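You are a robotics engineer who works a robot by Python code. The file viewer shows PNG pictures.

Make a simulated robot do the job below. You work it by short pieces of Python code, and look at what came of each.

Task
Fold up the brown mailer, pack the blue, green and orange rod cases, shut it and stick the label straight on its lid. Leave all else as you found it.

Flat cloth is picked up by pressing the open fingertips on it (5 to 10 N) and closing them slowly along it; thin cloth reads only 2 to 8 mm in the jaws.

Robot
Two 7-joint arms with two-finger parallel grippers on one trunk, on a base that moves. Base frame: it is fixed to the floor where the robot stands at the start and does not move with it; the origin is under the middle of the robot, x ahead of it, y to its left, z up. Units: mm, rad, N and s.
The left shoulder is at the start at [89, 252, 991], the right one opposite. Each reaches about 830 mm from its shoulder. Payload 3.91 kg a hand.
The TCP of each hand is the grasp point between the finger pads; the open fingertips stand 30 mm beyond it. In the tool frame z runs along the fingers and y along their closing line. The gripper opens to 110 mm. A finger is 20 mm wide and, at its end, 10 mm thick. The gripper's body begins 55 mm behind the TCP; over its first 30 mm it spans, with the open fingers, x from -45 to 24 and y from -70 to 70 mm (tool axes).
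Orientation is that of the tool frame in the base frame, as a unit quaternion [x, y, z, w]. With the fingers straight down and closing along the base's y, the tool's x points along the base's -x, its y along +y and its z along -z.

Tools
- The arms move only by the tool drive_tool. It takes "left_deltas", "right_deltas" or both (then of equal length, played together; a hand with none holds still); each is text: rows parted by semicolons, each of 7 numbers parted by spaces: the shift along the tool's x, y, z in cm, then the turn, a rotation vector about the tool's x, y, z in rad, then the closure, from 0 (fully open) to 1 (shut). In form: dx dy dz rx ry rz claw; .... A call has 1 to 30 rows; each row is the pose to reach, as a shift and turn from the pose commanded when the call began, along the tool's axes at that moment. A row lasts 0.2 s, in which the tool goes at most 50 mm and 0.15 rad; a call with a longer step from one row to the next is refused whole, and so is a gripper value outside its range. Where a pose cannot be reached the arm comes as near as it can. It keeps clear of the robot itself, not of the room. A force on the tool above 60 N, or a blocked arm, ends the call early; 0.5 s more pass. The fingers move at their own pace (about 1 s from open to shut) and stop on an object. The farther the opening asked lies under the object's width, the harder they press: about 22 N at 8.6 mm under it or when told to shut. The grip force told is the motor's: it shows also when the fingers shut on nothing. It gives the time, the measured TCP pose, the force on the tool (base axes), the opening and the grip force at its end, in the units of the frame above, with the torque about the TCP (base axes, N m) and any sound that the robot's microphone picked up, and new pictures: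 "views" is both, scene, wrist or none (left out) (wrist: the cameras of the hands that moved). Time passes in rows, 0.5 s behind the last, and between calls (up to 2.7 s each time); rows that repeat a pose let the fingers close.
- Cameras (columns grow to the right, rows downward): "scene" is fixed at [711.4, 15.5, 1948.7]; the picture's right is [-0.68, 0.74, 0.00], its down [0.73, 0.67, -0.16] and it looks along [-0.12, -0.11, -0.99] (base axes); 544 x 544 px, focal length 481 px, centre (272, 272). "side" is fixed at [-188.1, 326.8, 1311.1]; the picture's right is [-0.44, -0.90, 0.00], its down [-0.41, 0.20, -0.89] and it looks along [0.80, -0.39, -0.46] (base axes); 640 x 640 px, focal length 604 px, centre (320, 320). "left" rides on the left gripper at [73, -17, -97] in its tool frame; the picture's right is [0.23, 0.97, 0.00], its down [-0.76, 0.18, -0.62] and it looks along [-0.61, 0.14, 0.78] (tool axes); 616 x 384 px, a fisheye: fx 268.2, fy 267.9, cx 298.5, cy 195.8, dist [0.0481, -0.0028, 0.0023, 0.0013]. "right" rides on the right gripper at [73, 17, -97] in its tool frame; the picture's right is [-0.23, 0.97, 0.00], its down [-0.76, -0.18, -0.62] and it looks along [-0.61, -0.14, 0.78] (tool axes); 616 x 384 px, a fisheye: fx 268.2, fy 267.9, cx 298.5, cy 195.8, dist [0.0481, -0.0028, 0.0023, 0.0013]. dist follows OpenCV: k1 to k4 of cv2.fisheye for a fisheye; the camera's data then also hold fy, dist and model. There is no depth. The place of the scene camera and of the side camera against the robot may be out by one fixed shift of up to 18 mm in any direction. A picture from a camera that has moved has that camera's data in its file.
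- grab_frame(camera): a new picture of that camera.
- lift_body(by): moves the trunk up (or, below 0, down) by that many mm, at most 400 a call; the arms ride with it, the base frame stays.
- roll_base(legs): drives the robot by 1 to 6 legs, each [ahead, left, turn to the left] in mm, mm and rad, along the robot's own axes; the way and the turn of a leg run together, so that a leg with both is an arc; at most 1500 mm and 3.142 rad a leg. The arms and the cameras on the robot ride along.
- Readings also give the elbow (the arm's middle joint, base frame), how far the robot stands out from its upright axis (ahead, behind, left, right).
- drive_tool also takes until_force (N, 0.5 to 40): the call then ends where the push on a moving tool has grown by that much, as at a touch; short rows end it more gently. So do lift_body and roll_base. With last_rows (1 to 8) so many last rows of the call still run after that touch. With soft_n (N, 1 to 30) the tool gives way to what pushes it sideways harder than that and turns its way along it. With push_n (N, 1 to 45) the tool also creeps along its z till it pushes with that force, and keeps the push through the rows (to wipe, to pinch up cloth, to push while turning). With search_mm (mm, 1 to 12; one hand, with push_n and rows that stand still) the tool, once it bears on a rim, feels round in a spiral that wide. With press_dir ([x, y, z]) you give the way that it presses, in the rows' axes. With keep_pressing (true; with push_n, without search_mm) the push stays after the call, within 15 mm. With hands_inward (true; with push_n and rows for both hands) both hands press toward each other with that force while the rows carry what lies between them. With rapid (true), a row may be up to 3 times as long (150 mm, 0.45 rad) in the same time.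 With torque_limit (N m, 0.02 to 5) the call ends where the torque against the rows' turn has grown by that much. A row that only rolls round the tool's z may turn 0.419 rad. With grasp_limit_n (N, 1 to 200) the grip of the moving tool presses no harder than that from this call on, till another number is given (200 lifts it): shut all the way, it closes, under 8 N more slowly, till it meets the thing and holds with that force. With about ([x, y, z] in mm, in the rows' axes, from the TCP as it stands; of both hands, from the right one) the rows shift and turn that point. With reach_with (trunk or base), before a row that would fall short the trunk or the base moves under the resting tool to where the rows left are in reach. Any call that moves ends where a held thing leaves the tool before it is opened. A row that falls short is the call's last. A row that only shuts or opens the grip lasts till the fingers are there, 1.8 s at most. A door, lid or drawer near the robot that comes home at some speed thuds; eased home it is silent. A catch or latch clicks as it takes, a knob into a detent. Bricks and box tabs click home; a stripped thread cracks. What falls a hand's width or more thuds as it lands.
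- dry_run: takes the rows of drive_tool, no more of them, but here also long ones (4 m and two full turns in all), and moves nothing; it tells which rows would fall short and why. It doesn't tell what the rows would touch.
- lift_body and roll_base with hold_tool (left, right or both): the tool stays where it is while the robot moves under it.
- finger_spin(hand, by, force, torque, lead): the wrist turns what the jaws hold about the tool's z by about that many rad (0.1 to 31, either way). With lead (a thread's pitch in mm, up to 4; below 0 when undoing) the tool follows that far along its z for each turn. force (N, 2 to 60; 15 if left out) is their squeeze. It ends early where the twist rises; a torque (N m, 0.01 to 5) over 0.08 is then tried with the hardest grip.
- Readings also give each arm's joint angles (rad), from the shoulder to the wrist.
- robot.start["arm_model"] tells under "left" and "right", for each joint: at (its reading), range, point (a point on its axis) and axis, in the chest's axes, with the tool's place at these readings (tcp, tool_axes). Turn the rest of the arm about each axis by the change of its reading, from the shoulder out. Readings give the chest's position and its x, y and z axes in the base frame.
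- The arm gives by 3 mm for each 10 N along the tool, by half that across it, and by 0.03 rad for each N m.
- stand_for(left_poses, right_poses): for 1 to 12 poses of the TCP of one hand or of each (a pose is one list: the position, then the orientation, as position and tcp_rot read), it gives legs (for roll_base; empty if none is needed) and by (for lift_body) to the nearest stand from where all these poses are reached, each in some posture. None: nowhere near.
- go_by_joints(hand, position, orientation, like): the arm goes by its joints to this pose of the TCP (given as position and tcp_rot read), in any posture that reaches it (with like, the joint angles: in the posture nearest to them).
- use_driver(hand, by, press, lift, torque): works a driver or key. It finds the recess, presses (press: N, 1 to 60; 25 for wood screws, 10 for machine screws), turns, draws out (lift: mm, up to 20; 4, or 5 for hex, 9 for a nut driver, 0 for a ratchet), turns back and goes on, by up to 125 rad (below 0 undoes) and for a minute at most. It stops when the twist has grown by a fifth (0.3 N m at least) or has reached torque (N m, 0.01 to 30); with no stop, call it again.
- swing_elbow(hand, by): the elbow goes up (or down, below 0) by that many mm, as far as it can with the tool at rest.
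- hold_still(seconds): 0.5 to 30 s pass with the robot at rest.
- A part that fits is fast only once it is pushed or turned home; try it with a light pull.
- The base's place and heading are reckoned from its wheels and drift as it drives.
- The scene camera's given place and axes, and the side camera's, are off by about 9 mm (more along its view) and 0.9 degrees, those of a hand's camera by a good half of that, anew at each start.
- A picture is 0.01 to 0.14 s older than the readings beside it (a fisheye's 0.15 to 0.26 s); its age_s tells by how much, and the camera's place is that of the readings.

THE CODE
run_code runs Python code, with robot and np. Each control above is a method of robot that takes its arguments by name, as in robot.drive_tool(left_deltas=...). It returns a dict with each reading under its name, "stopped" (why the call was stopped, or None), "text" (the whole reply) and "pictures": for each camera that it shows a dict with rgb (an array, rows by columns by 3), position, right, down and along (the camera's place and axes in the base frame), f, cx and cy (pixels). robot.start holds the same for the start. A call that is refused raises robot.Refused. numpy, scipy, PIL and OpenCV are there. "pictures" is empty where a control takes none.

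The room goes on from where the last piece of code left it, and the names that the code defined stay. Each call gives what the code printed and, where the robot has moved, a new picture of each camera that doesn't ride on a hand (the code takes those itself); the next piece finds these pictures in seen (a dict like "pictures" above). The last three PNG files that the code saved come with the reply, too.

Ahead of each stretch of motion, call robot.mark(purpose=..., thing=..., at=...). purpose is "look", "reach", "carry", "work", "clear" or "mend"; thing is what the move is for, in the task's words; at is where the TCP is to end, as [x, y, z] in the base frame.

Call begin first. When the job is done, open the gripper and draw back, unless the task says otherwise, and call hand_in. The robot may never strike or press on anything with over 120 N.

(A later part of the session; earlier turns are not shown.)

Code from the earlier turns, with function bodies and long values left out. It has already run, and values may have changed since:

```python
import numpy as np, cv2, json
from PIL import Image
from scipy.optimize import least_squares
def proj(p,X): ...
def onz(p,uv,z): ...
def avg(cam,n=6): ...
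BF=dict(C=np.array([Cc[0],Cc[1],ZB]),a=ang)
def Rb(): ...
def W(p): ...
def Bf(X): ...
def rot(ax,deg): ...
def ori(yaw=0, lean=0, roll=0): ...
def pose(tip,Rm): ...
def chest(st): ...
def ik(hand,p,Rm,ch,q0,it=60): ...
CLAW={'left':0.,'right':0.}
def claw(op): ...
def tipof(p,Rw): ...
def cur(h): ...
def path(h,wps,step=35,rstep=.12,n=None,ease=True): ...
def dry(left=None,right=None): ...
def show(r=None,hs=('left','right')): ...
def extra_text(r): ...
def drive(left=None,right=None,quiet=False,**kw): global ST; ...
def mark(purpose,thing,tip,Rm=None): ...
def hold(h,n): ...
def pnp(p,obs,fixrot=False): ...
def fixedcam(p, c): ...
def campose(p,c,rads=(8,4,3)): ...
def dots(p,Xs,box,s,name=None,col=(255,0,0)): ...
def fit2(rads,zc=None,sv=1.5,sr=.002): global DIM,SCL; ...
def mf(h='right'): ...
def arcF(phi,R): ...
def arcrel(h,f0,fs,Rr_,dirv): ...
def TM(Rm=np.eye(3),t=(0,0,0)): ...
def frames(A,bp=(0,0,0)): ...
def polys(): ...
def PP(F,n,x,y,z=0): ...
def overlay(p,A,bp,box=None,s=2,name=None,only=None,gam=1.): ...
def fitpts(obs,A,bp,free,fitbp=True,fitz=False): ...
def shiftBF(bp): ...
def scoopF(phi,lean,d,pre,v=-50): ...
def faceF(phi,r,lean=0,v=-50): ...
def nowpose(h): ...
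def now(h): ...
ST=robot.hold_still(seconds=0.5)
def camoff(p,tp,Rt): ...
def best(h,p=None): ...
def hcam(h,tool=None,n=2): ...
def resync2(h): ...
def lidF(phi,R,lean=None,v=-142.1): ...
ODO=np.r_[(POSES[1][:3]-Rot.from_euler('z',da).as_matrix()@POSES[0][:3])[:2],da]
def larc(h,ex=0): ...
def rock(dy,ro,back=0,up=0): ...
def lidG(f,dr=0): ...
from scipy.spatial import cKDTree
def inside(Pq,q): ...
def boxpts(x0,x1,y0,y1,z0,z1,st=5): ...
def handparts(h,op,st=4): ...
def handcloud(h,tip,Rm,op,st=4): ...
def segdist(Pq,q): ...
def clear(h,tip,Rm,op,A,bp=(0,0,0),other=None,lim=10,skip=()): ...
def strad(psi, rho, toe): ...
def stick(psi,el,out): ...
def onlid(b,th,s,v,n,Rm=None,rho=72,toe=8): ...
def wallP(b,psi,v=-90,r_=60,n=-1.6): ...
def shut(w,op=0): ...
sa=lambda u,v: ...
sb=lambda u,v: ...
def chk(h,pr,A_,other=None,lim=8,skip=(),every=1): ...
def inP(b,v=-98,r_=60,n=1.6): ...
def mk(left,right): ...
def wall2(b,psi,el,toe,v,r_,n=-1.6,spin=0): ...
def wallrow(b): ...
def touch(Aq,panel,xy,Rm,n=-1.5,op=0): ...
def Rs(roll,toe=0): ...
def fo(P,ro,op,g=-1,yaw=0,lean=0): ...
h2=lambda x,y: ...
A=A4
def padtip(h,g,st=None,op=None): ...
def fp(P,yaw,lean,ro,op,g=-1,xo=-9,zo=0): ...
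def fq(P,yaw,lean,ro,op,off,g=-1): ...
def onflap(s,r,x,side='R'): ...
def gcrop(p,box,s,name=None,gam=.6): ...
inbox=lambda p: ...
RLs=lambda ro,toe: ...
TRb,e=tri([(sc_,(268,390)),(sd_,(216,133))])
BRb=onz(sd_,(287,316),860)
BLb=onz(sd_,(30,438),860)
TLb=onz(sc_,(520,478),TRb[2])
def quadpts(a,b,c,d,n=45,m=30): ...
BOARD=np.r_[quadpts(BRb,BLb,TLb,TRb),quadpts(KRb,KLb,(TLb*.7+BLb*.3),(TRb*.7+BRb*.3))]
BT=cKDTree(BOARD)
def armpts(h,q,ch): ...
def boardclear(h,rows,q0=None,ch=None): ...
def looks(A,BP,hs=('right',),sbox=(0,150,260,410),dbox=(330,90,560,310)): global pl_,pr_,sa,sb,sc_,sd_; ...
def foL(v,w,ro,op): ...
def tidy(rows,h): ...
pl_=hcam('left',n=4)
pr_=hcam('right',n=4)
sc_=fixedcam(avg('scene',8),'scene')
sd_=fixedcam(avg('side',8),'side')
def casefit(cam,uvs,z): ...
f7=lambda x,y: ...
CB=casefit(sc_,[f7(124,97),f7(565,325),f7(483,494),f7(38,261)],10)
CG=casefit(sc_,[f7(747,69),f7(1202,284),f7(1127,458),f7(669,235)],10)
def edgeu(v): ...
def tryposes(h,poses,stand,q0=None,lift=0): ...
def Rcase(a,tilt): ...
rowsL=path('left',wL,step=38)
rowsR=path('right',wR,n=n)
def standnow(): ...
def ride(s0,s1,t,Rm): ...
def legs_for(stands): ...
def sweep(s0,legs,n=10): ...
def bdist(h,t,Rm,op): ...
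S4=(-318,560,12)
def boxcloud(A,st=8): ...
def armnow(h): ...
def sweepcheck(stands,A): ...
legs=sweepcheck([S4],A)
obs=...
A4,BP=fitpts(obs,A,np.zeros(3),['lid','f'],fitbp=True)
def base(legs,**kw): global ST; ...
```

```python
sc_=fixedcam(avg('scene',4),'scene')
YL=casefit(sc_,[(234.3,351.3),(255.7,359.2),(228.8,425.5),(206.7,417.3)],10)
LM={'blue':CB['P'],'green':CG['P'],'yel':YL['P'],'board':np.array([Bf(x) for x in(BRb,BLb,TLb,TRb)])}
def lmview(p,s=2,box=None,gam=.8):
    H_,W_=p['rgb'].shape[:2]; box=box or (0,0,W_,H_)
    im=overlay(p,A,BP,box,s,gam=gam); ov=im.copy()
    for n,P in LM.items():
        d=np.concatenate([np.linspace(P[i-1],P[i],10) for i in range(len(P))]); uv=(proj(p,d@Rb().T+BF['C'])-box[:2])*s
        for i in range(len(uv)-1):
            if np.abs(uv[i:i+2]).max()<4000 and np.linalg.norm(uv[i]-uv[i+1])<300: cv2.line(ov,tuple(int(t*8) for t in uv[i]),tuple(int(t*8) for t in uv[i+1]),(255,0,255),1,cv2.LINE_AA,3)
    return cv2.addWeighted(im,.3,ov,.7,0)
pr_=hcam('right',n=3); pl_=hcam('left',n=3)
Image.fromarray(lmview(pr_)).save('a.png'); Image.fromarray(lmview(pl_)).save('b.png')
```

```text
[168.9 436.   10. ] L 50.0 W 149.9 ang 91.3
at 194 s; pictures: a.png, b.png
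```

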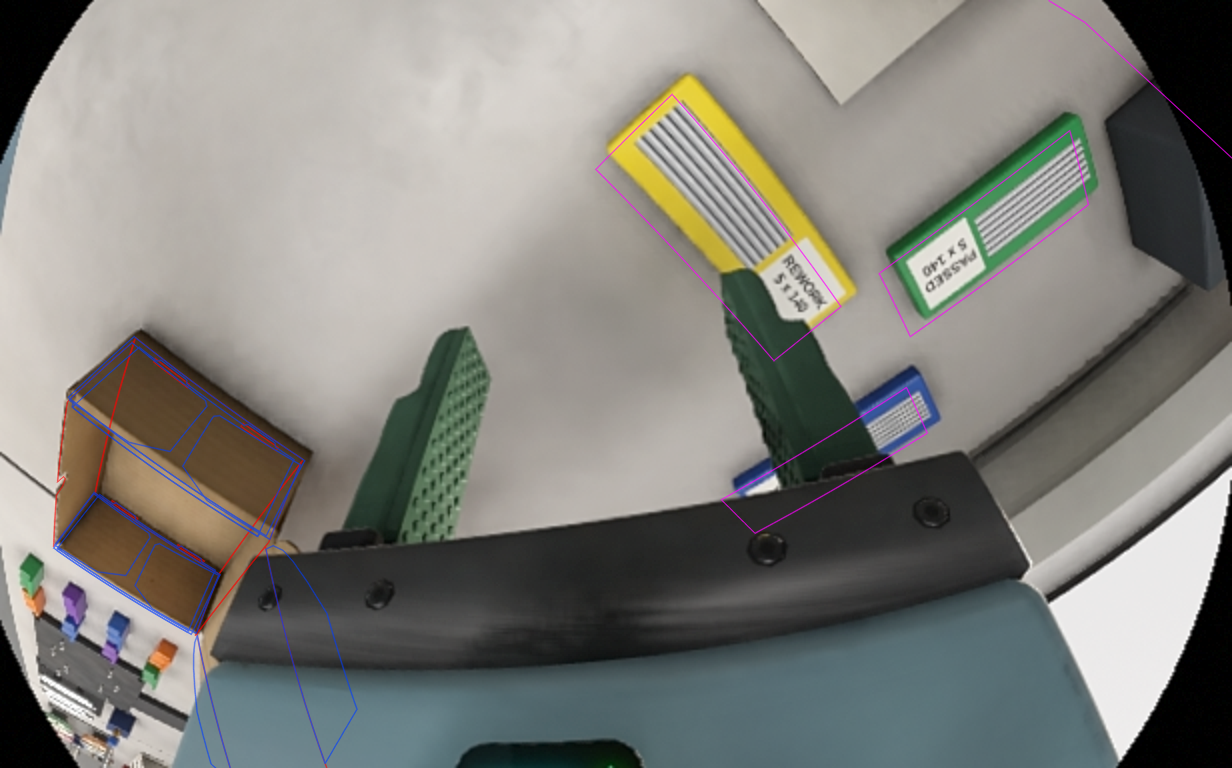

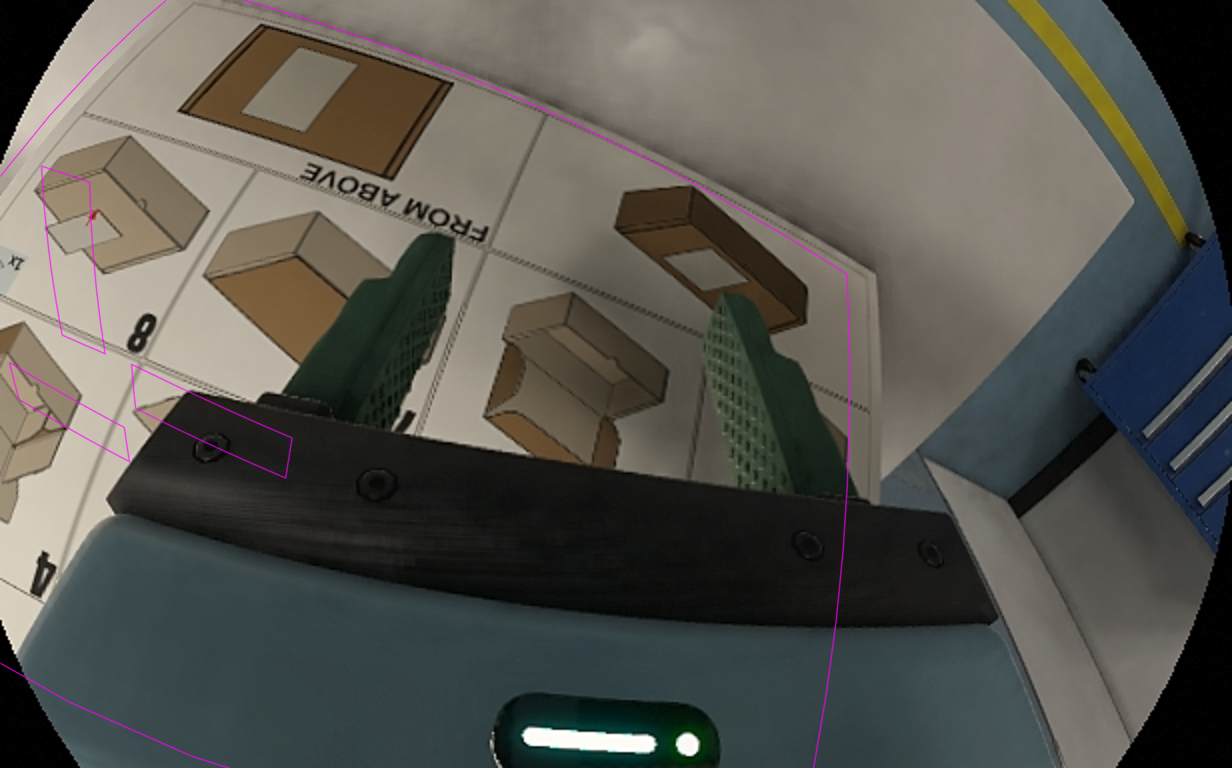

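```python
def reloc(obs,apply=True):
    """obs: (cam, point in the blank frame, uv): how the room lies in the present odometry frame"""
    global BOARD,BT,ODO
    def rs(x):
        Rz=rot('z',x[2]); return np.concatenate([proj(c,W(Rz@np.asarray(X,float)+[x[0],x[1],0]))-uv for c,X,uv in obs])
    so=least_squares(rs,np.zeros(3)); x=so.x; print('reloc',x.round(2),'res',so.fun.round(1))
    if apply:
        Bl=(BOARD-BF['C'])@Rb(); C0=BF['C'].copy(); shiftBF(x); BOARD=Bl@Rb().T+BF['C']; BT=cKDTree(BOARD)
        Rz=rot('z',x[2]); o=Rz@(np.r_[ODO[:2],0]-C0*[1,1,0])+BF['C']*[1,1,0]; ODO=np.array([o[0],o[1],ODO[2]+np.radians(x[2])])
    return x
F0=frames(A,BP)
obs=[(pr_,YL['P'][0],h2(607,149)),(pr_,YL['P'][1],h2(690,72)),(pr_,YL['P'][2],h2(857,290)),(pr_,CG['P'][0],h2(887,253)),(pr_,CG['P'][3],h2(924,319)),(pr_,CG['P'][1],h2(1078,113)),(pr_,CG['P'][2],h2(1099,186)),
     (pr_,CB['P'][1],h2(919,367)),(pr_,CB['P'][2],h2(941,417)),(pr_,PP(F0,'base',-77.5,121.6,-1.4),h2(140,329)),(pr_,PP(F0,'base',77.5,121.6,-1.4),h2(313,453))]
reloc(obs); print(standnow().round(1)); PL_board=pl_
for nm,uv,z in [('caster1',(1195,240),0),('caster2',(1088,370),0),('wall base',(1015,508),0),('bench corner',(1134,200),860),('board BL',(876,272),860),('bench end',(920,452),860),('yellow line',(1020,0),0),('yl2',(1180,240),0)]:
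    print(nm,Bf(onz(pl_,h2(*uv),z)).round())
print('strut corner',Bf(onz(pr_,h2(841,104),860)).round(),'disp',Bf(onz(pr_,h2(1106,120),860)).round(),Bf(onz(pr_,h2(1135,246),860)).round())
Image.fromarray(lmview(pr_)).save('a.png')
```

```text
reloc [3.15 9.4  0.78] res [ 0.4  0.3 -2.9  0.6 -0.9 -0.6  3.1  0.9  0.3  0.3  1.  -1.2  0.3 -0.3
  1.   2.4  0.3  0.8 -0.4 -1.  -0.1 -0.7]
[-315.5  564.4   11.4]
caster1 [-636. 2590. -861.]
caster2 [ -49. 2588. -861.]
wall base [ 574. 2970. -861.]
bench corner [-1.890e+02  1.089e+03 -1.000e+00]
board BL [-34. 938.  -1.]
bench end [ 6.900e+01  1.091e+03 -1.000e+00]
yellow line [-633. 1483. -861.]
yl2 [-587. 2516. -861.]
strut corner [159. 514.  -1.] disp [278. 666.  -1.] [386. 662.  -1.]
at 194 s; pictures: a.png
```

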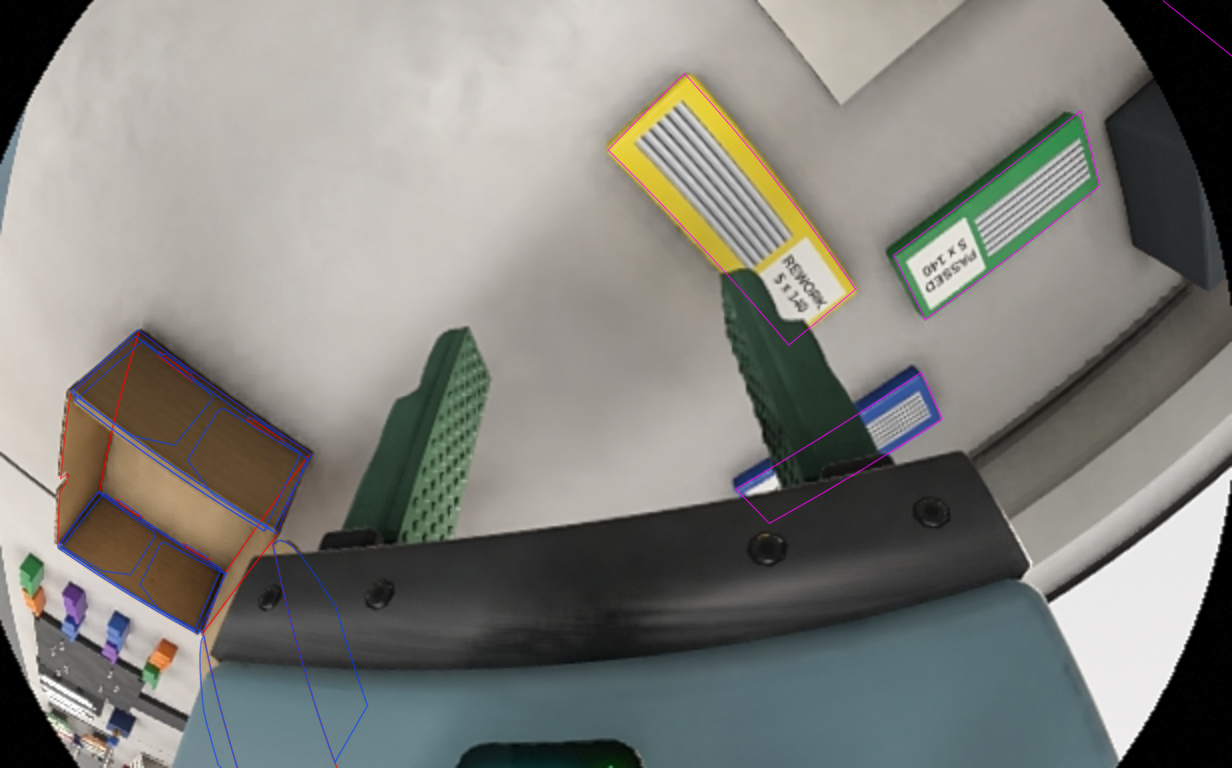

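```python
def armcheck(h,rows,A,every=1,q0=None):
    q=np.array(ST[h+'_joint angles'] if q0 is None else q0); ch=chest(ST); XT=cKDTree(boxcloud(A)); BB=cKDTree((BOARD-BF['C'])@Rb()); out=[]
    for i,(t,Rm,c) in enumerate(rows):
        q,e1,e2=ik(h,*pose(t,Rm),ch,q,it=15)
        if i%every: continue
        sh,el,wr=[Bf(x) for x in armpts(h,q,ch)]; P=np.r_[np.linspace(sh,el,10),np.linspace(el,wr,10)]
        hc=np.concatenate(list(handcloud(h,np.asarray(t,float),Rm,110*(1-c),8).values()))
        out.append([XT.query(P)[0].min()-62,XT.query(hc)[0].min(),BB.query(P)[0].min()-62,BB.query(hc)[0].min(),e1])
    o=np.array(out).round().astype(int); print('box arm/hand',o[:,0].min(),o[:,1].min(),'board arm/hand',o[:,2].min(),o[:,3].min(),'ik',o[:,4].max(),'q',q.round(2),'el',el.round()); return o
cb=CB['c']; Rb_=Rcase(CB['a'],3)
wps=[((205,372,122),rot('z',-52)@ori(0,0,2),70),((315,380,80),rot('z',10)@Rb_,72),((cb[0],cb[1],28),Rb_,72)]
rows=path('right',wps,step=38); print(len(rows)); o=armcheck('right',rows,A); r=dry(right=rows)
if o[:,:4].min()>25 and 'every row' in r['text']:
    mark('reach','blue rod case',np.r_[cb[:2],1],Rb_)
    drive(right=rows)
```

```text
13
box arm/hand 68 140 board arm/hand 98 38 ik 0 q [ 1.78  0.64 -1.56  1.1   1.54 -1.41  2.31] el [ 90. 212. 289.]
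every row is in reach
  >> right joints allow a turn about the tool's z of: [0.698, -5.236]
L tip [-14.5 753.3 148.7] cmd [-15.5 757.  149.2] dR [ 0.1 -0.  -0. ] F [ 0.7  0.3 -0.5] T [-0.01  0.02  0.01] op 71.9 g 0.2 q [ 2.58  0.56 -2.11  2.31  1.9  -1.11  1.53]
R tip [350.  386.3  28. ] cmd [349.5 387.6  28. ] dR [0.4 0.3 0.2] F [ 0.5  1.1 -0.4] T [-0.01  0.02  0.03] op 72.0 g 0.1 q [ 1.78  0.64 -1.55  1.09  1.54 -1.42  2.31]
at 197 s; pictures: scene, side
```

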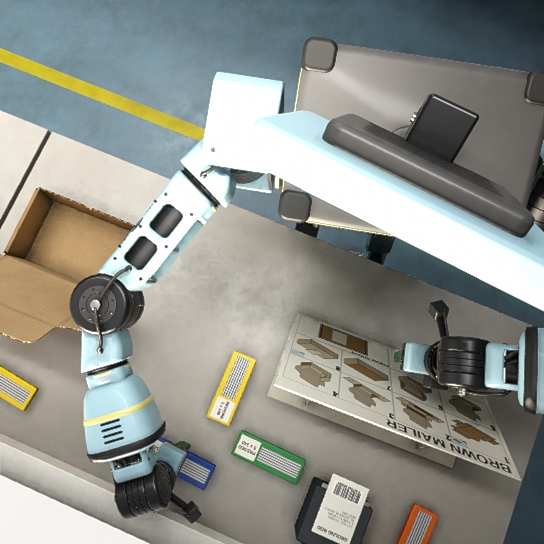

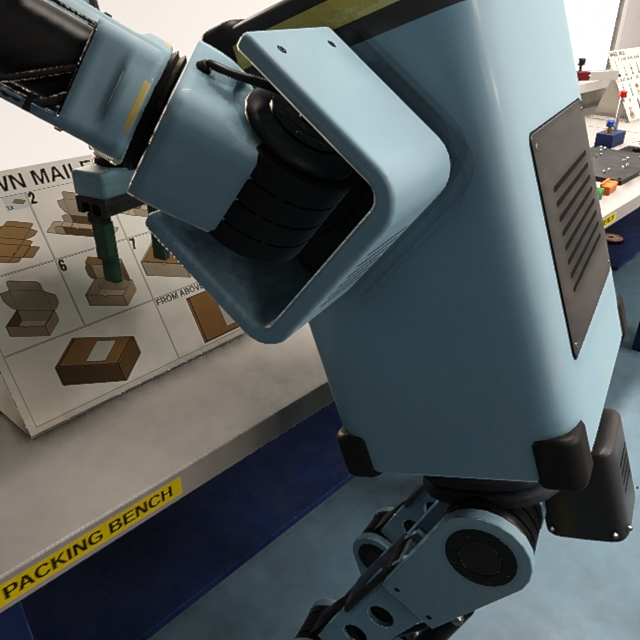

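```python
pr_=hcam('right',n=3); Image.fromarray(lmview(pr_)).save('a.png'); print(tipof(*best('right')).round(1),Bf(ST['right_elbow']).round())
```

```text
[350.1 385.8  28.1] [ 92. 212. 289.]
at 197 s; pictures: a.png
```

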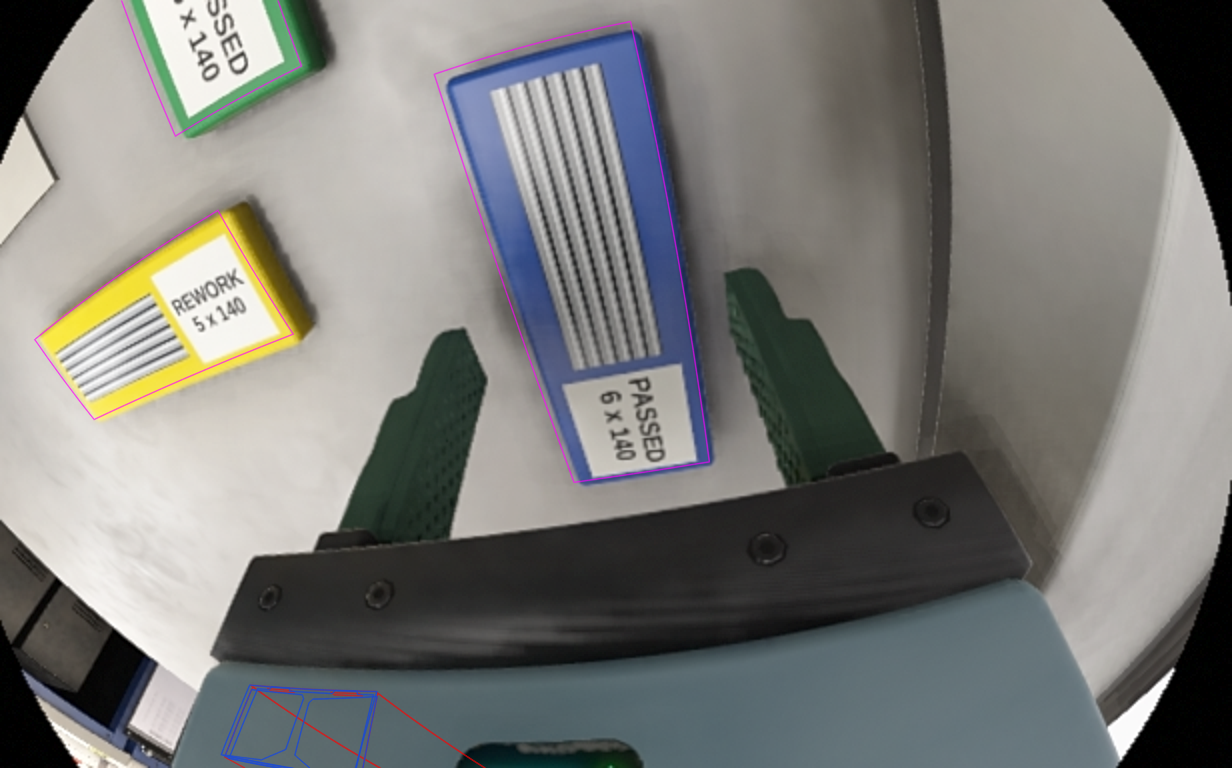

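```python
cb2=casefit(pr_,[h2(582,486),h2(443,78),h2(640,28),h2(713,463)],9)
cb=cb2['c']; Rb_=Rcase(cb2['a'],3)
tg=np.array([cb[0],cb[1],1.3])
rows=path('right',[(tg,Rb_,66)],n=3)+[(tg,Rb_,claw(40)),(tg,Rb_,claw(36))]
mark('reach','blue rod case',tg,Rb_)
drive(right=rows+[rows[-1]])
```

```text
[351.2 384.9   9. ] L 151.1 W 52.7 ang 85.1
  >> right joints allow a turn about the tool's z of: [0.698, -5.236]
L tip [-14.6 753.2 148.6] cmd [-15.5 757.  149.2] dR [ 0.1 -0.  -0. ] F [0.9 0.  0.2] T [-0.01  0.01 -0.01] op 71.9 g 0.0 q [ 2.58  0.56 -2.11  2.31  1.9  -1.11  1.53]
R tip [353.2 383.5   0.4] cmd [351.2 384.9   1.3] dR [0.4 0.1 0. ] F [-0.3 -0.4  0.1] T [-0.02  0.03  0.02] op 53.6 g 22.3 q [ 1.73  0.62 -1.55  1.05  1.52 -1.37  2.28]
at 199 s; pictures: scene, side
```

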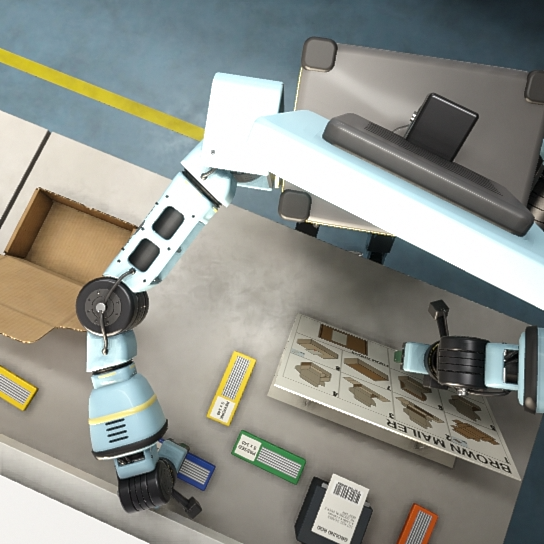

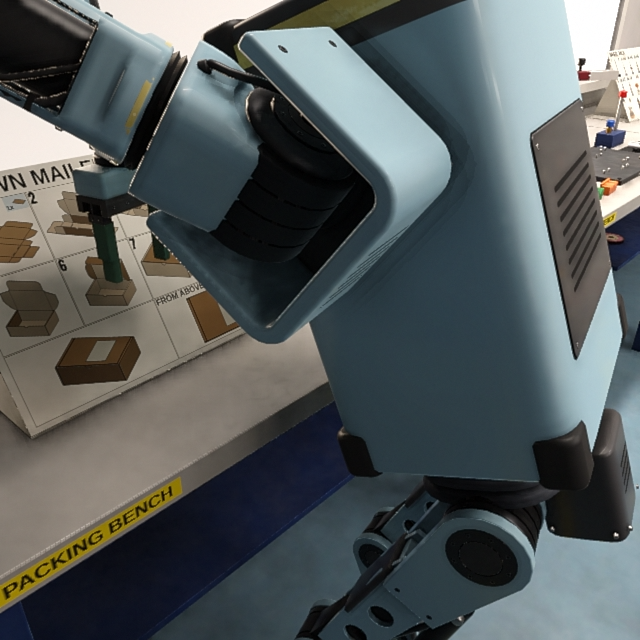

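```python
PU,PV,PA=BP[0]+6,BP[1],90+BP[2]
Rp=Rcase(PA,3)
wps=[((cb[0]-2,cb[1]-1,32),Rb_,36),((270,345,85),Rb_,36),((110,265,118),Rp,36),((28,130,118),Rp,36),((PU,PV+8,98),Rp,36),((PU,PV,50),Rp,36),((PU,PV,22),Rp,36)]
rows=path('right',wps,step=36); print(len(rows)); o=armcheck('right',rows,A); r=dry(right=rows)
def casecheck(rows,Rg,dz,A):
    XT=cKDTree(boxcloud(A)[boxcloud(A)[:,2]>8]); g=np.array([[x,y,z] for x in np.linspace(-26.5,26.5,6) for y in np.linspace(-75.5,75.5,16) for z in(-dz,10-dz)])
    return [round(XT.query(g@(Rm@Rg.T).T+t)[0].min()) for t,Rm,c in rows]
print(casecheck(rows,Rcase(90,3),2.4,A),o[:,1],o[:,0])
```

```text
24
box arm/hand 63 21 board arm/hand 160 119 ik 0 q [ 1.86  2.07 -1.81  1.95  1.54 -1.27  1.67] el [-289.   -3.  333.]
every row is in reach
[253, 241, 219, 192, 163, 138, 112, 85, 59, 39, 21, 2, 11, 26, 38, 43, 42, 39, 34, 37, 38, 38, 40, 40] [225 220 207 187 165 143 120  98  82  69  58  56  39  34  38  45  45  56
  57  55  52  46  41  21] [ 63  68  70  74  75  77  82  91 102 114 122 125 125 128 130 134 139 142
 143 142 137 123 109  96]
at 199 s; pictures: scene, side
```

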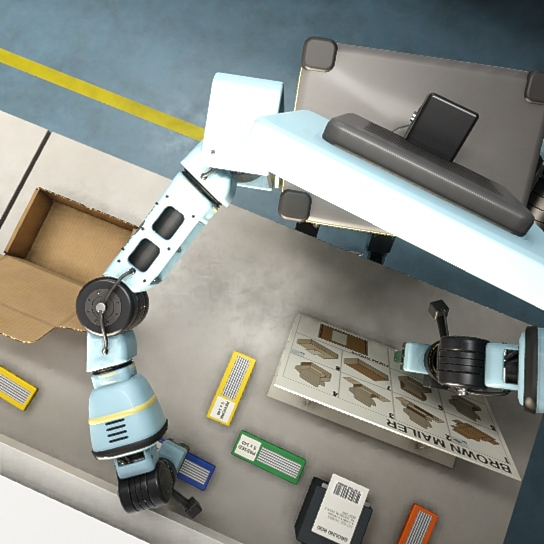

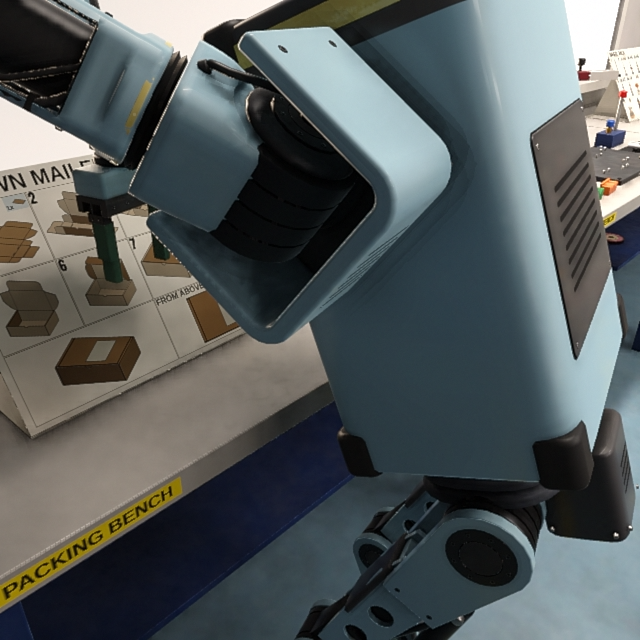

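```python
wps=[((cb[0]-2,cb[1]-1,32),Rb_,36),((265,358,85),Rb_,36),((95,305,115),Rp,36),((22,200,118),Rp,36),((PU+2,PV+60,112),Rp,36),((PU,PV+6,92),Rp,36),((PU,PV,50),Rp,36),((PU,PV,22),Rp,36)]
rows=path('right',wps,step=37); print(len(rows)); o=armcheck('right',rows,A); r=dry(right=rows)
cc=casecheck(rows,Rcase(90,3),2.4,A); print(cc)
if min(cc)>=22 and o[:-1,:4].min()>25 and 'every row' in r['text']:
    mark('carry','blue rod case',(PU,PV,4),Rp)
    drive(right=rows+[rows[-1]]*1); 
    pr_=hcam('right',n=3); Image.fromarray(lmview(pr_)).save('a.png')
```

```text
24
box arm/hand 63 21 board arm/hand 136 86 ik 0 q [ 1.86  2.07 -1.81  1.95  1.55 -1.27  1.67] el [-289.   -3.  333.]
every row is in reach
[253, 239, 217, 189, 162, 139, 115, 94, 79, 66, 52, 42, 42, 46, 43, 42, 41, 39, 36, 32, 37, 38, 40, 40]
  >> right joints allow a turn about the tool's z of: [1.222, -4.538]
L tip [-14.6 753.1 148.6] cmd [-15.5 757.  149.2] dR [ 0.1 -0.  -0. ] F [ 0.2 -0.1  0.1] T [0. 0. 0.] op 71.9 g 0.0 q [ 2.58  0.56 -2.11  2.31  1.91 -1.11  1.53]
R tip [ 7.9  5.2 20.5] cmd [ 6.1  5.4 22. ] dR [ 0.2 -0.1 -0.2] F [-1.2  0.1 -2.5] T [-0.   -0.01 -0.02] op 53.6 g 21.6 q [ 1.86  2.06 -1.81  1.94  1.55 -1.27  1.66]
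at 205 s; pictures: scene, side, a.png
```

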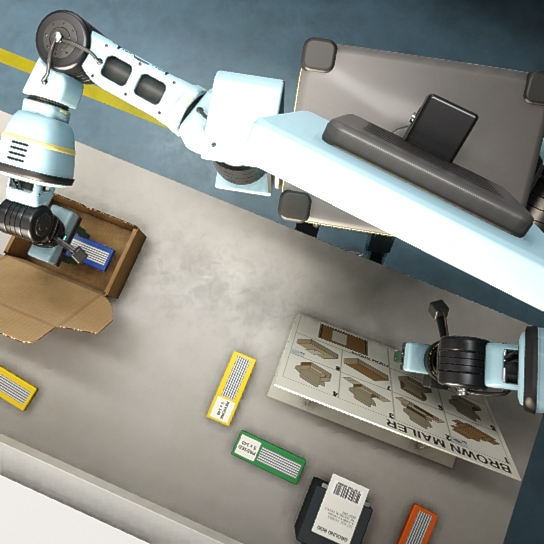

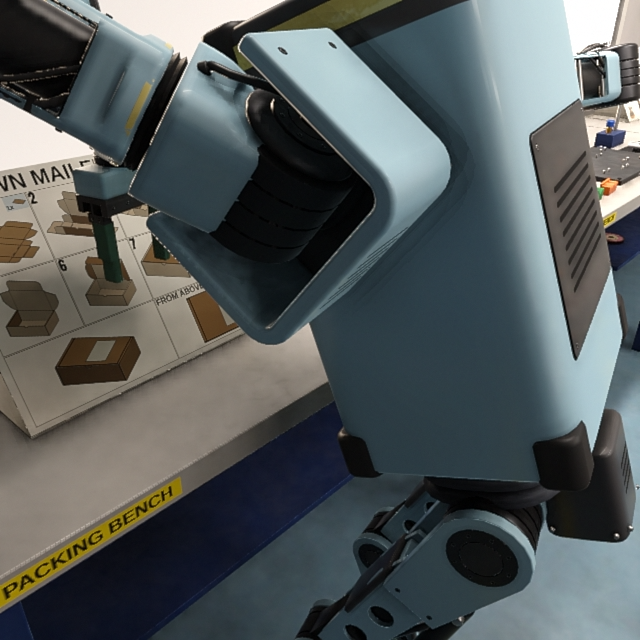

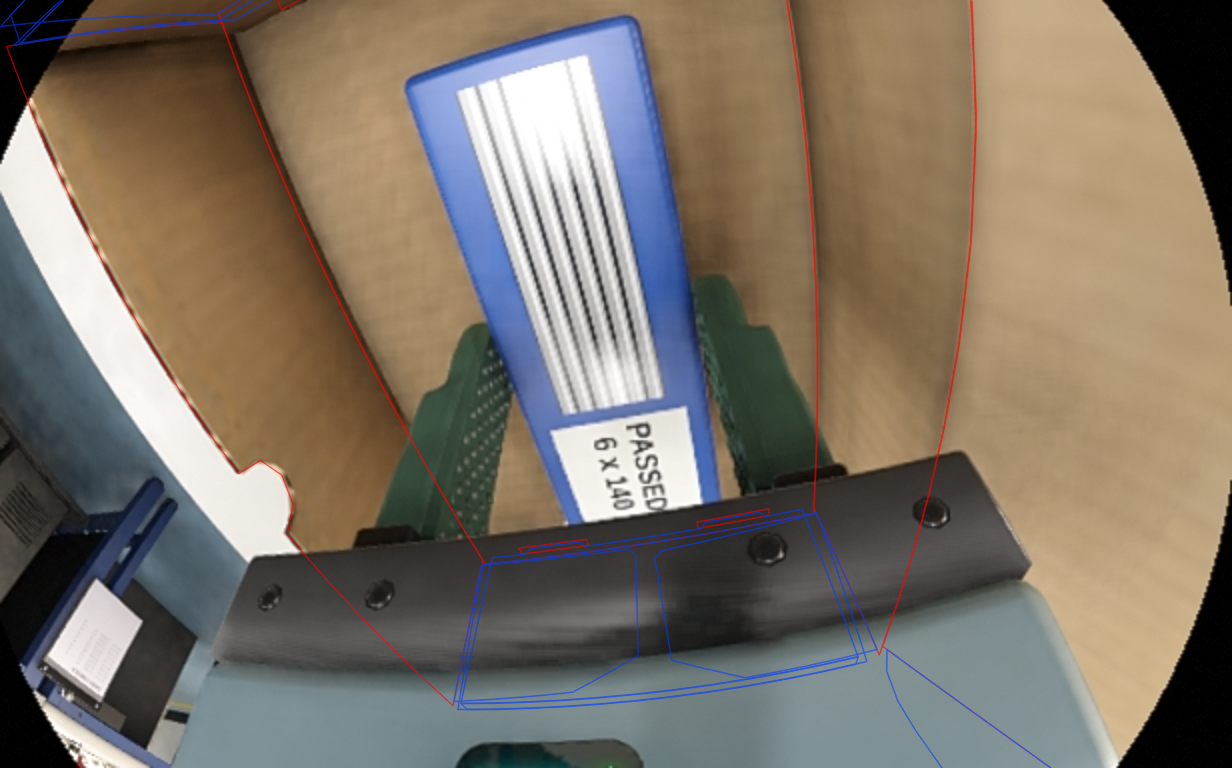

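```python
tp=np.array([PU,PV,4.2]); rows=path('right',[(tp,Rp,36)],n=3)
mark('carry','blue rod case',tp,Rp)
drive(right=rows+[rows[-1]]); 
cg=CG['c']+[2,-2,0]; Rg=Rcase(CG['a'],22)
wps=[((PU,PV,12),Rp,68),((PU,PV+6,70),Rp,70),((PU+6,PV+60,106),Rp,72),((55,240,112),Rcase(PA,8),72),((195,405,92),Rcase(88,17),72),((264,530,55),Rg,72),((cg[0],cg[1],30),Rg,72)]
rows=[(tp,Rp,claw(58)),(tp,Rp,claw(66))]; CL0=CLAW['right']; CLAW['right']=claw(66); rows+=tidy(path('right',wps,step=38),'right'); CLAW['right']=CL0
print(len(rows)); o=armcheck('right',rows,A); r=dry(right=rows); print(o[:,1])
if o[6:,:4].min()>20 and 'every row' in r['text'] and ST['right_force'][2]>-1.5:
    mark('reach','green rod case',np.r_[cg[:2],4],Rg)
    drive(right=rows)
```

```text
>> right joints allow a turn about the tool's z of: [1.222, -4.538]
L tip [-14.6 753.2 148.7] cmd [-15.5 757.  149.2] dR [ 0.1 -0.  -0. ] F [-0.5  0.1 -0.1] T [-0.   -0.01  0.03] op 71.9 g 0.0 q [ 2.58  0.56 -2.11  2.31  1.91 -1.11  1.53]
R tip [6.8 5.6 4.2] cmd [6.1 5.4 4.2] dR [ 0.3  0.  -0.2] F [ 0.3 -1.   1.8] T [-0.    0.12  0.  ] op 53.6 g 22.1 q [ 1.84  2.04 -1.85  1.92  1.54 -1.22  1.67]
26
box arm/hand 66 4 board arm/hand 71 70 ik 0 q [ 1.74  0.58 -1.56  1.44  1.6  -1.11  2.64] el [ 95. 226. 273.]
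every row is in reach
[  4   4  26  25  29  34  39  37  34  29  29  37  52  67  76  90 111 132
 153 170 188 206 223 238 253 267]
  >> right joints allow a turn about the tool's z of: [0.349, -5.585]
L tip [-14.6 753.3 148.7] cmd [-15.5 757.  149.2] dR [ 0.1 -0.  -0. ] F [0.1 0.3 0.1] T [ 0.03  0.02 -0.02] op 71.9 g 0.0 q [ 2.58  0.56 -2.11  2.31  1.9  -1.11  1.53]
R tip [275.8 559.3  31.4] cmd [274.6 559.7  30. ] dR [0.2 0.3 0. ] F [-0.7 -0.   0.6] T [ 0.02 -0.02  0.02] op 72.0 g 0.1 q [ 1.74  0.58 -1.56  1.42  1.62 -1.11  2.62]
at 212 s; pictures: scene, side
```

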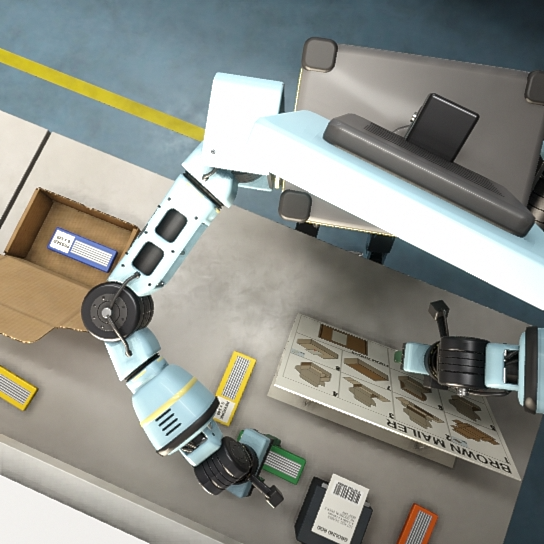

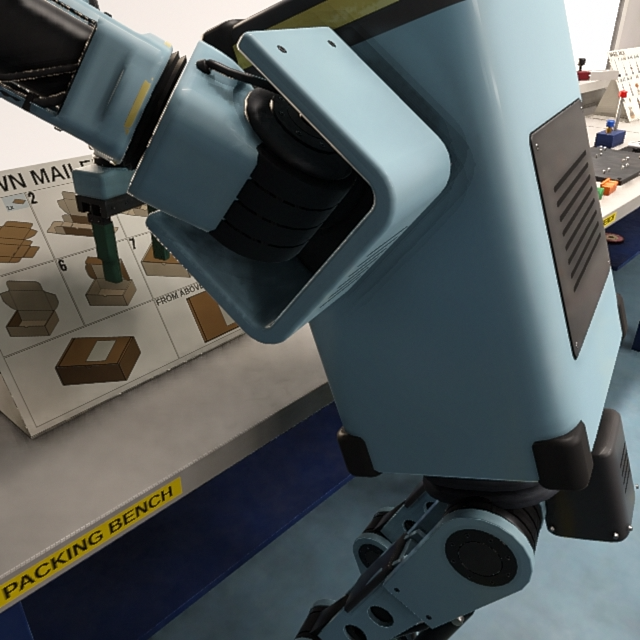

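```python
pr_=hcam('right',n=3); Image.fromarray(lmview(pr_)).save('a.png'); print(tipof(*best('right')).round(1),Bf(ST['right_elbow']).round())
```

```text
[275.9 559.3  31.2] [ 94. 228. 274.]
at 212 s; pictures: a.png
```

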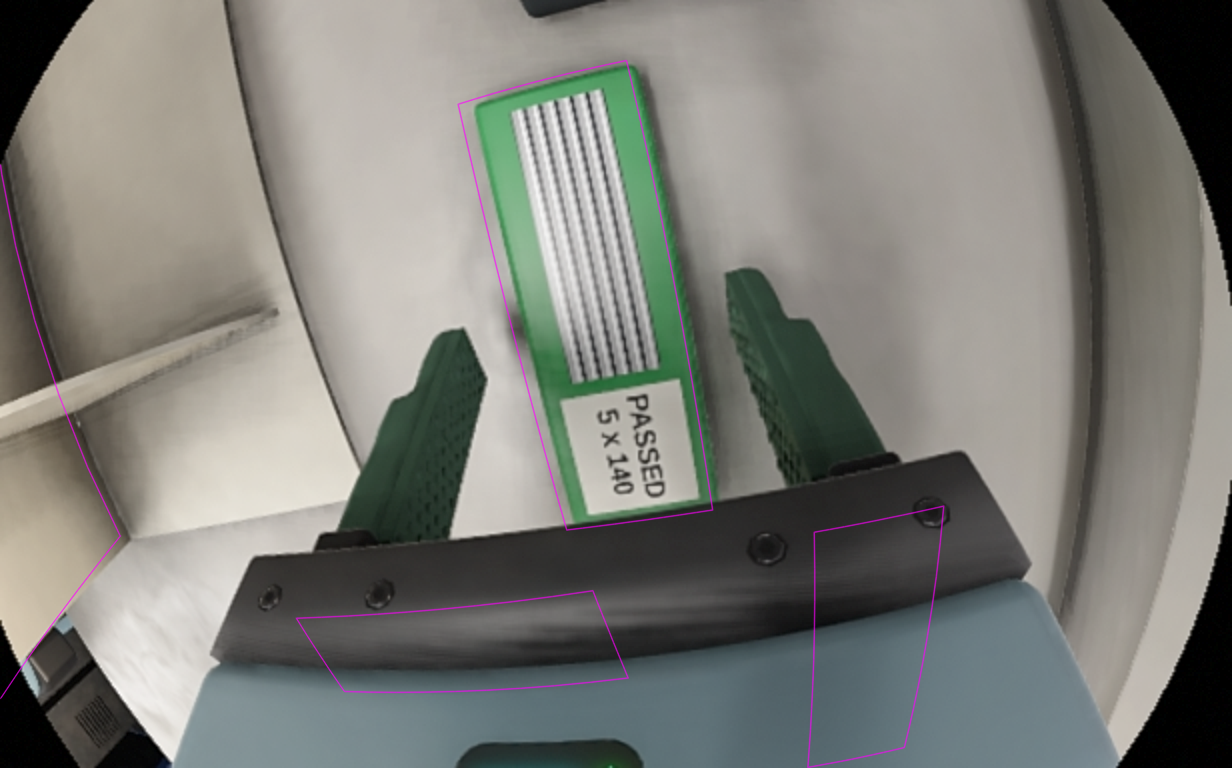

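```python
cg2=casefit(pr_,[h2(569,529),h2(473,104),h2(637,62),h2(718,508)],9)
cg=cg2['c']; Rg=Rcase(cg2['a'],14)
tg=np.array([cg[0]-.7,cg[1]+2.5,3.0])
rows=path('right',[(tg,Rg,66)],n=3)+[(tg,Rg,claw(40)),(tg,Rg,claw(36))]
o=armcheck('right',rows,A)
mark('reach','green rod case',tg,Rg)
drive(right=rows+[rows[-1]])
Rp=Rcase(PA,14)
if 50<ST['right_opening']<56:
    wps=[((tg[0]-1,tg[1]-3,34),Rg,36),((235,450,80),Rg,36),((140,345,108),Rp,36),((50,272,118),Rp,36),((15,180,120),Rp,36),((PU+1,PV+62,112),Rp,36),((PU,PV+8,92),Rp,36),((PU,PV+2.5,55),Rp,36),((PU,PV+2.5,26),Rp,36)]
    rows=path('right',wps,step=38); print(len(rows)); o=armcheck('right',rows,A); r=dry(right=rows)
    cc=casecheck(rows,Rcase(90,14),4.1,A); print(cc,o[:,1],o[:,3])
```

```text
[275.3 560.7   9. ] L 150.1 W 53.7 ang 85.6
box arm/hand 70 276 board arm/hand 57 72 ik 0 q [ 1.75  0.49 -1.63  1.36  1.55 -1.17  2.7 ] el [103. 258. 274.]
  >> right joints allow a turn about the tool's z of: [0.349, -5.585]
L tip [-14.6 753.2 148.6] cmd [-15.5 757.  149.2] dR [ 0.1 -0.  -0. ] F [ 1.  -0.3 -0.1] T [0.   0.01 0.05] op 71.9 g 0.0 q [ 2.58  0.56 -2.11  2.31  1.9  -1.11  1.53]
R tip [275.7 563.2   4.4] cmd [274.6 563.2   3. ] dR [ 0.6 -0.1  0. ] F [-0.6 -0.8 -0.4] T [-0.06  0.05  0.  ] op 53.6 g 22.1 q [ 1.76  0.49 -1.64  1.35  1.56 -1.16  2.69]
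25
box arm/hand 87 23 board arm/hand 57 76 ik 0 q [ 1.94  2.07 -1.85  1.81  1.75 -1.32  1.48] el [-289.   -1.  321.]
every row is in reach
[346, 335, 314, 284, 251, 220, 191, 161, 131, 104, 80, 59, 50, 47, 50, 43, 43, 41, 39, 35, 30, 34, 35, 37, 37] [298 294 278 254 226 202 182 158 134 112  91  82  76  66  65  67  52  43
  47  58  57  52  47  40  23] [ 82  79  76  76  81  85  94  93  84  88 104 127 156 186 221 257 289 321
 350 378 407 430 435 436 435]
at 214 s; pictures: scene, side
```

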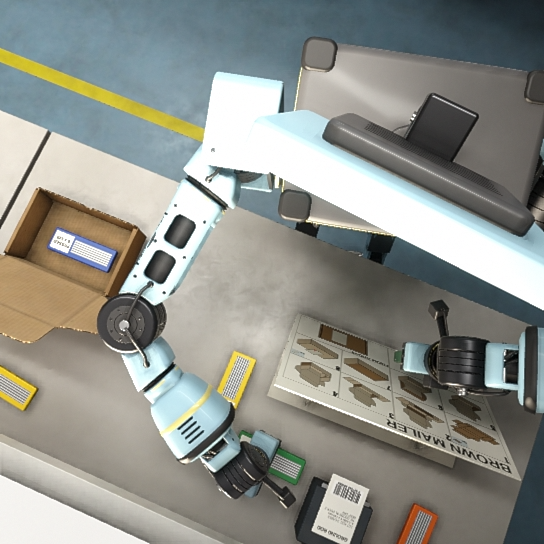

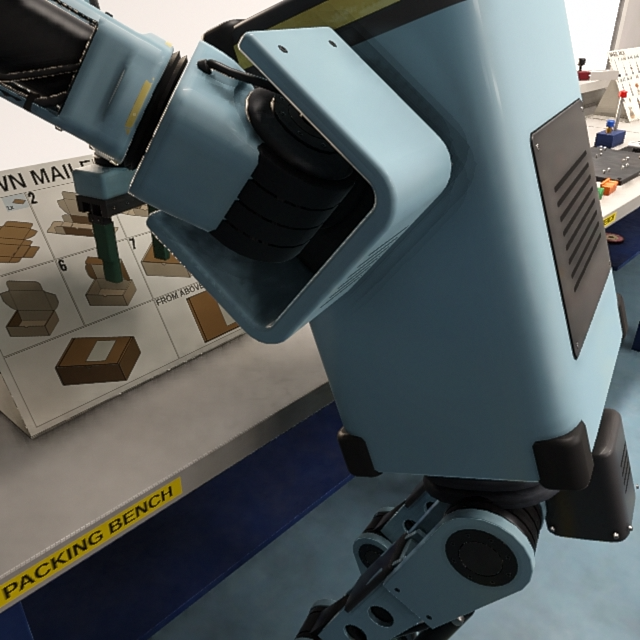

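```python
mark('carry','green rod case',(PU,PV+2.5,16),Rp)
drive(right=rows)
pr_=hcam('right',n=2); Image.fromarray(lmview(pr_)).save('a.png')
tp=np.array([PU,PV+2.5,14.]); rows=path('right',[(tp,Rp,36)],n=3,ease=False)
tprev=cur('right')
drive(right=rows,until_force=3)
pr_=hcam('right',n=2); Image.fromarray(lmview(pr_)).save('b.png')
```

```text
>> right joints allow a turn about the tool's z of: [1.571, -4.363]
L tip [-14.6 753.1 148.8] cmd [-15.5 757.  149.2] dR [ 0.1 -0.  -0. ] F [-0.7  0.1 -0.1] T [-0.01  0.03 -0.01] op 71.9 g 0.0 q [ 2.59  0.56 -2.11  2.31  1.91 -1.11  1.53]
R tip [ 6.1  7.5 23. ] cmd [ 6.1  7.9 26. ] dR [ 0.3  0.2 -0.3] F [-0.1  0.5 -1.6] T [-0.01  0.02 -0.04] op 53.6 g 22.4 q [ 1.92  2.06 -1.84  1.81  1.77 -1.31  1.48]
STOPPED: stopped in row 3 (right hand): the force on the tool changed by as much as was asked; the commanded pose now lies on the row's line, as far along as the tool got
  >> right joints allow a turn about the tool's z of: [1.571, -4.363] | stopped in row 3 (right hand): the force on the tool changed by as much as was asked; the commanded pose now lies on the row's line, as far along as the tool got
L tip [-14.7 753.1 148.6] cmd [-15.5 757.  149.2] dR [ 0.1 -0.  -0. ] F [-0.1 -0.1 -0.2] T [ 0.   -0.02  0.01] op 71.9 g 0.1 q [ 2.59  0.56 -2.11  2.31  1.91 -1.11  1.53]
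R tip [ 7.8  8.3 21.2] cmd [ 7.8  8.4 21.6] dR [0. 0. 0.] F [ 0.2 -1.1 -1.3] T [ 0.03  0.02 -0.01] op 53.6 g 22.0 q [ 1.91  2.06 -1.84  1.8   1.77 -1.3   1.48]
at 220 s; pictures: scene, side, a.png, b.png
```

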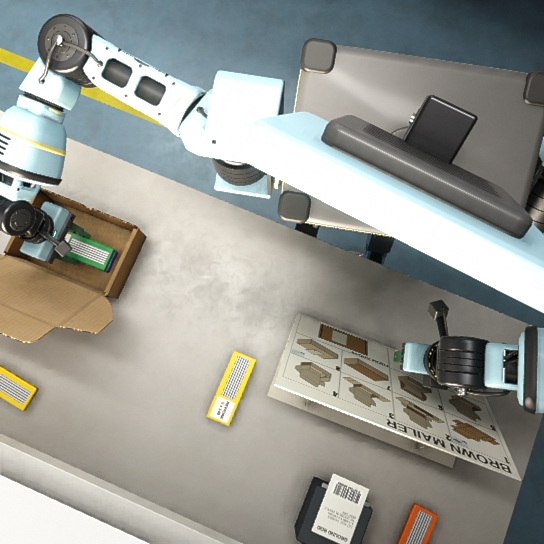

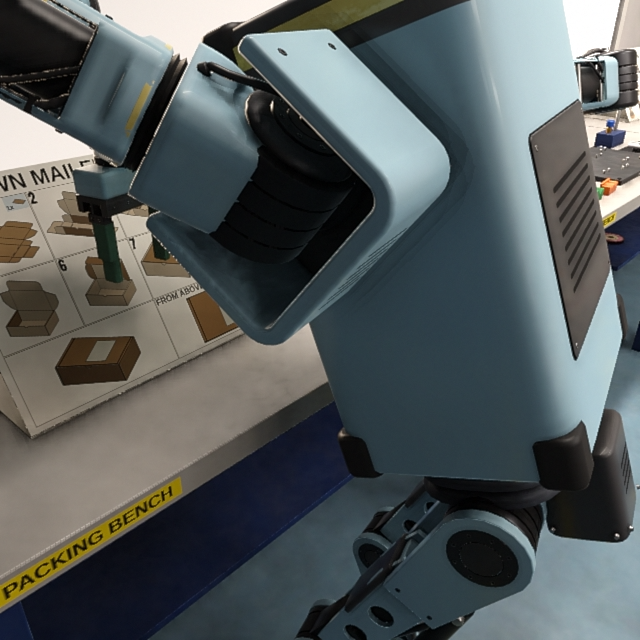

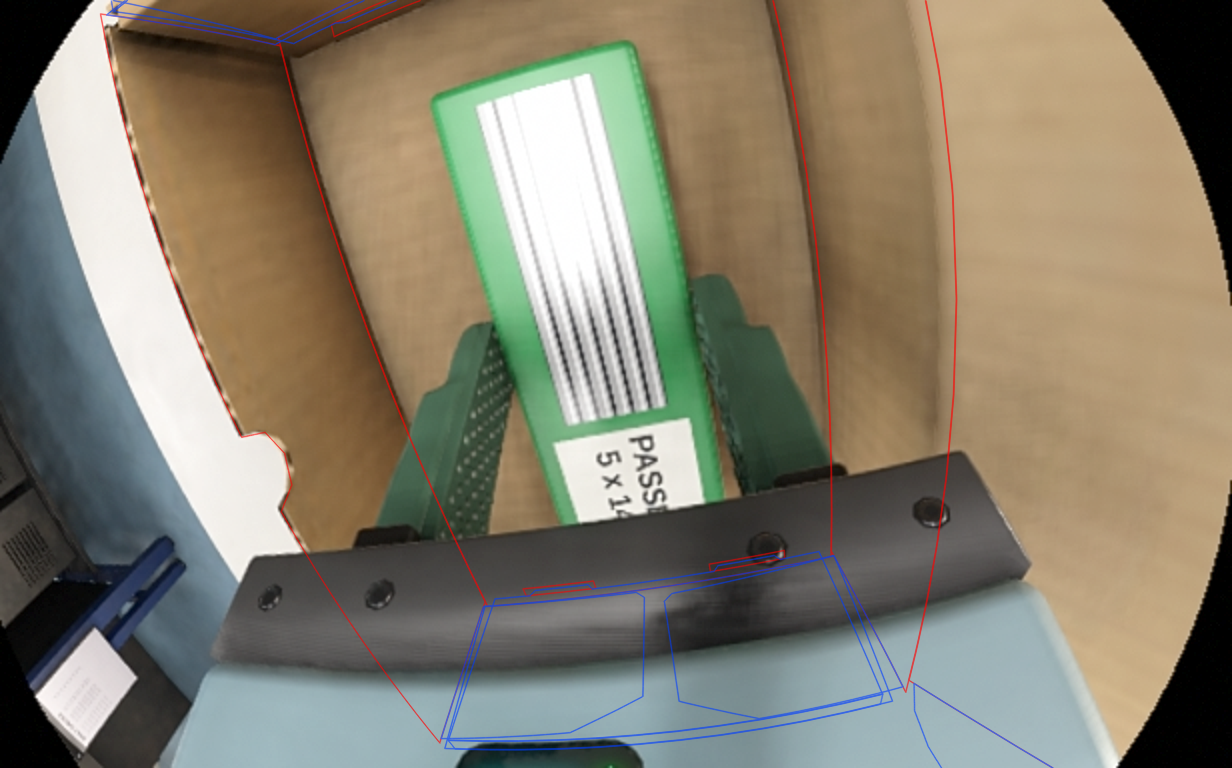

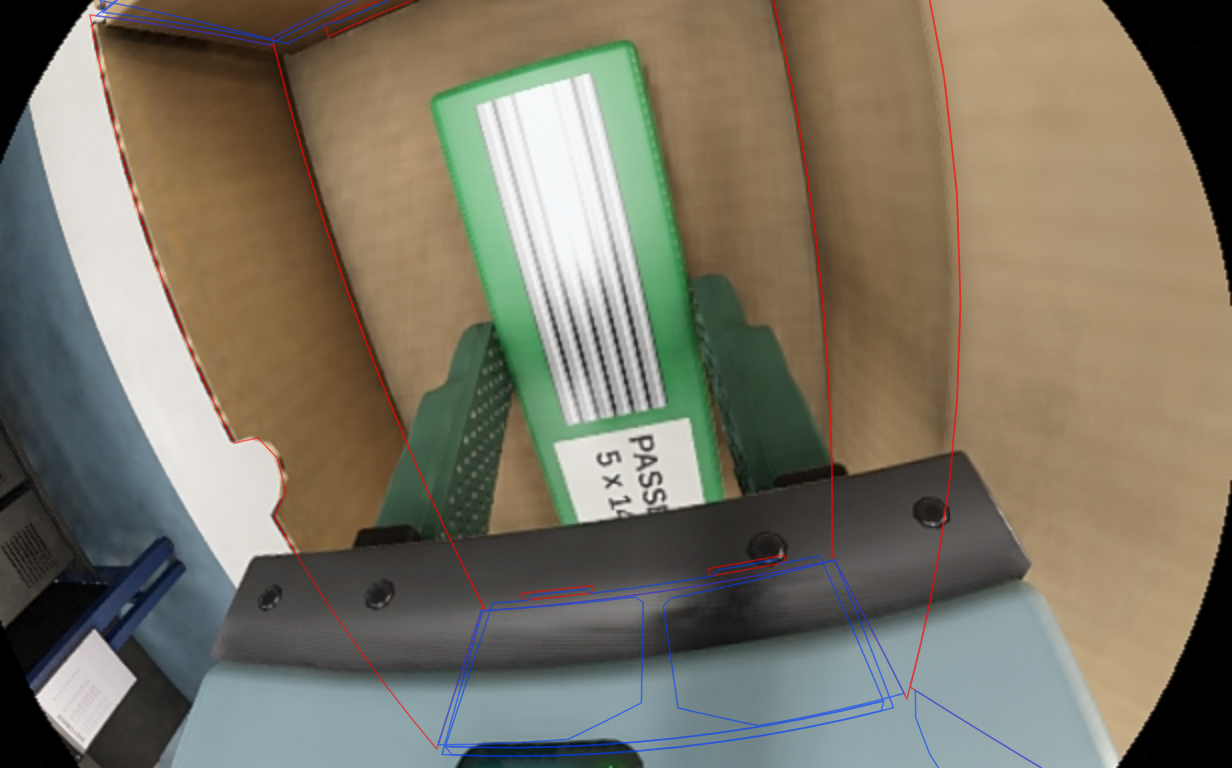

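```python
t,Rm=cur('right'); tp=t-[0,0,2.2]
drive(right=[(tp,Rm,claw(36))]*3); mf('right')
```

```text
>> right joints allow a turn about the tool's z of: [1.571, -4.363]
L tip [-14.9 753.6 148.6] cmd [-15.5 757.  149.2] dR [ 0.1 -0.  -0. ] F [-0.4  0.6  0.6] T [0.01 0.02 0.04] op 71.9 g 0.1 q [ 2.59  0.56 -2.11  2.31  1.91 -1.11  1.53]
R tip [ 8.2  8.3 21.4] cmd [ 7.8  8.4 19.4] dR [-0.  -0.2  0. ] F [-1.1  0.   5.3] T [ 0.05 -0.1  -0.03] op 53.6 g 22.1 q [ 1.91  2.06 -1.84  1.8   1.77 -1.3   1.48]
mean F [-0.47 -0.25  3.88]
at 221 s; pictures: scene, side
```

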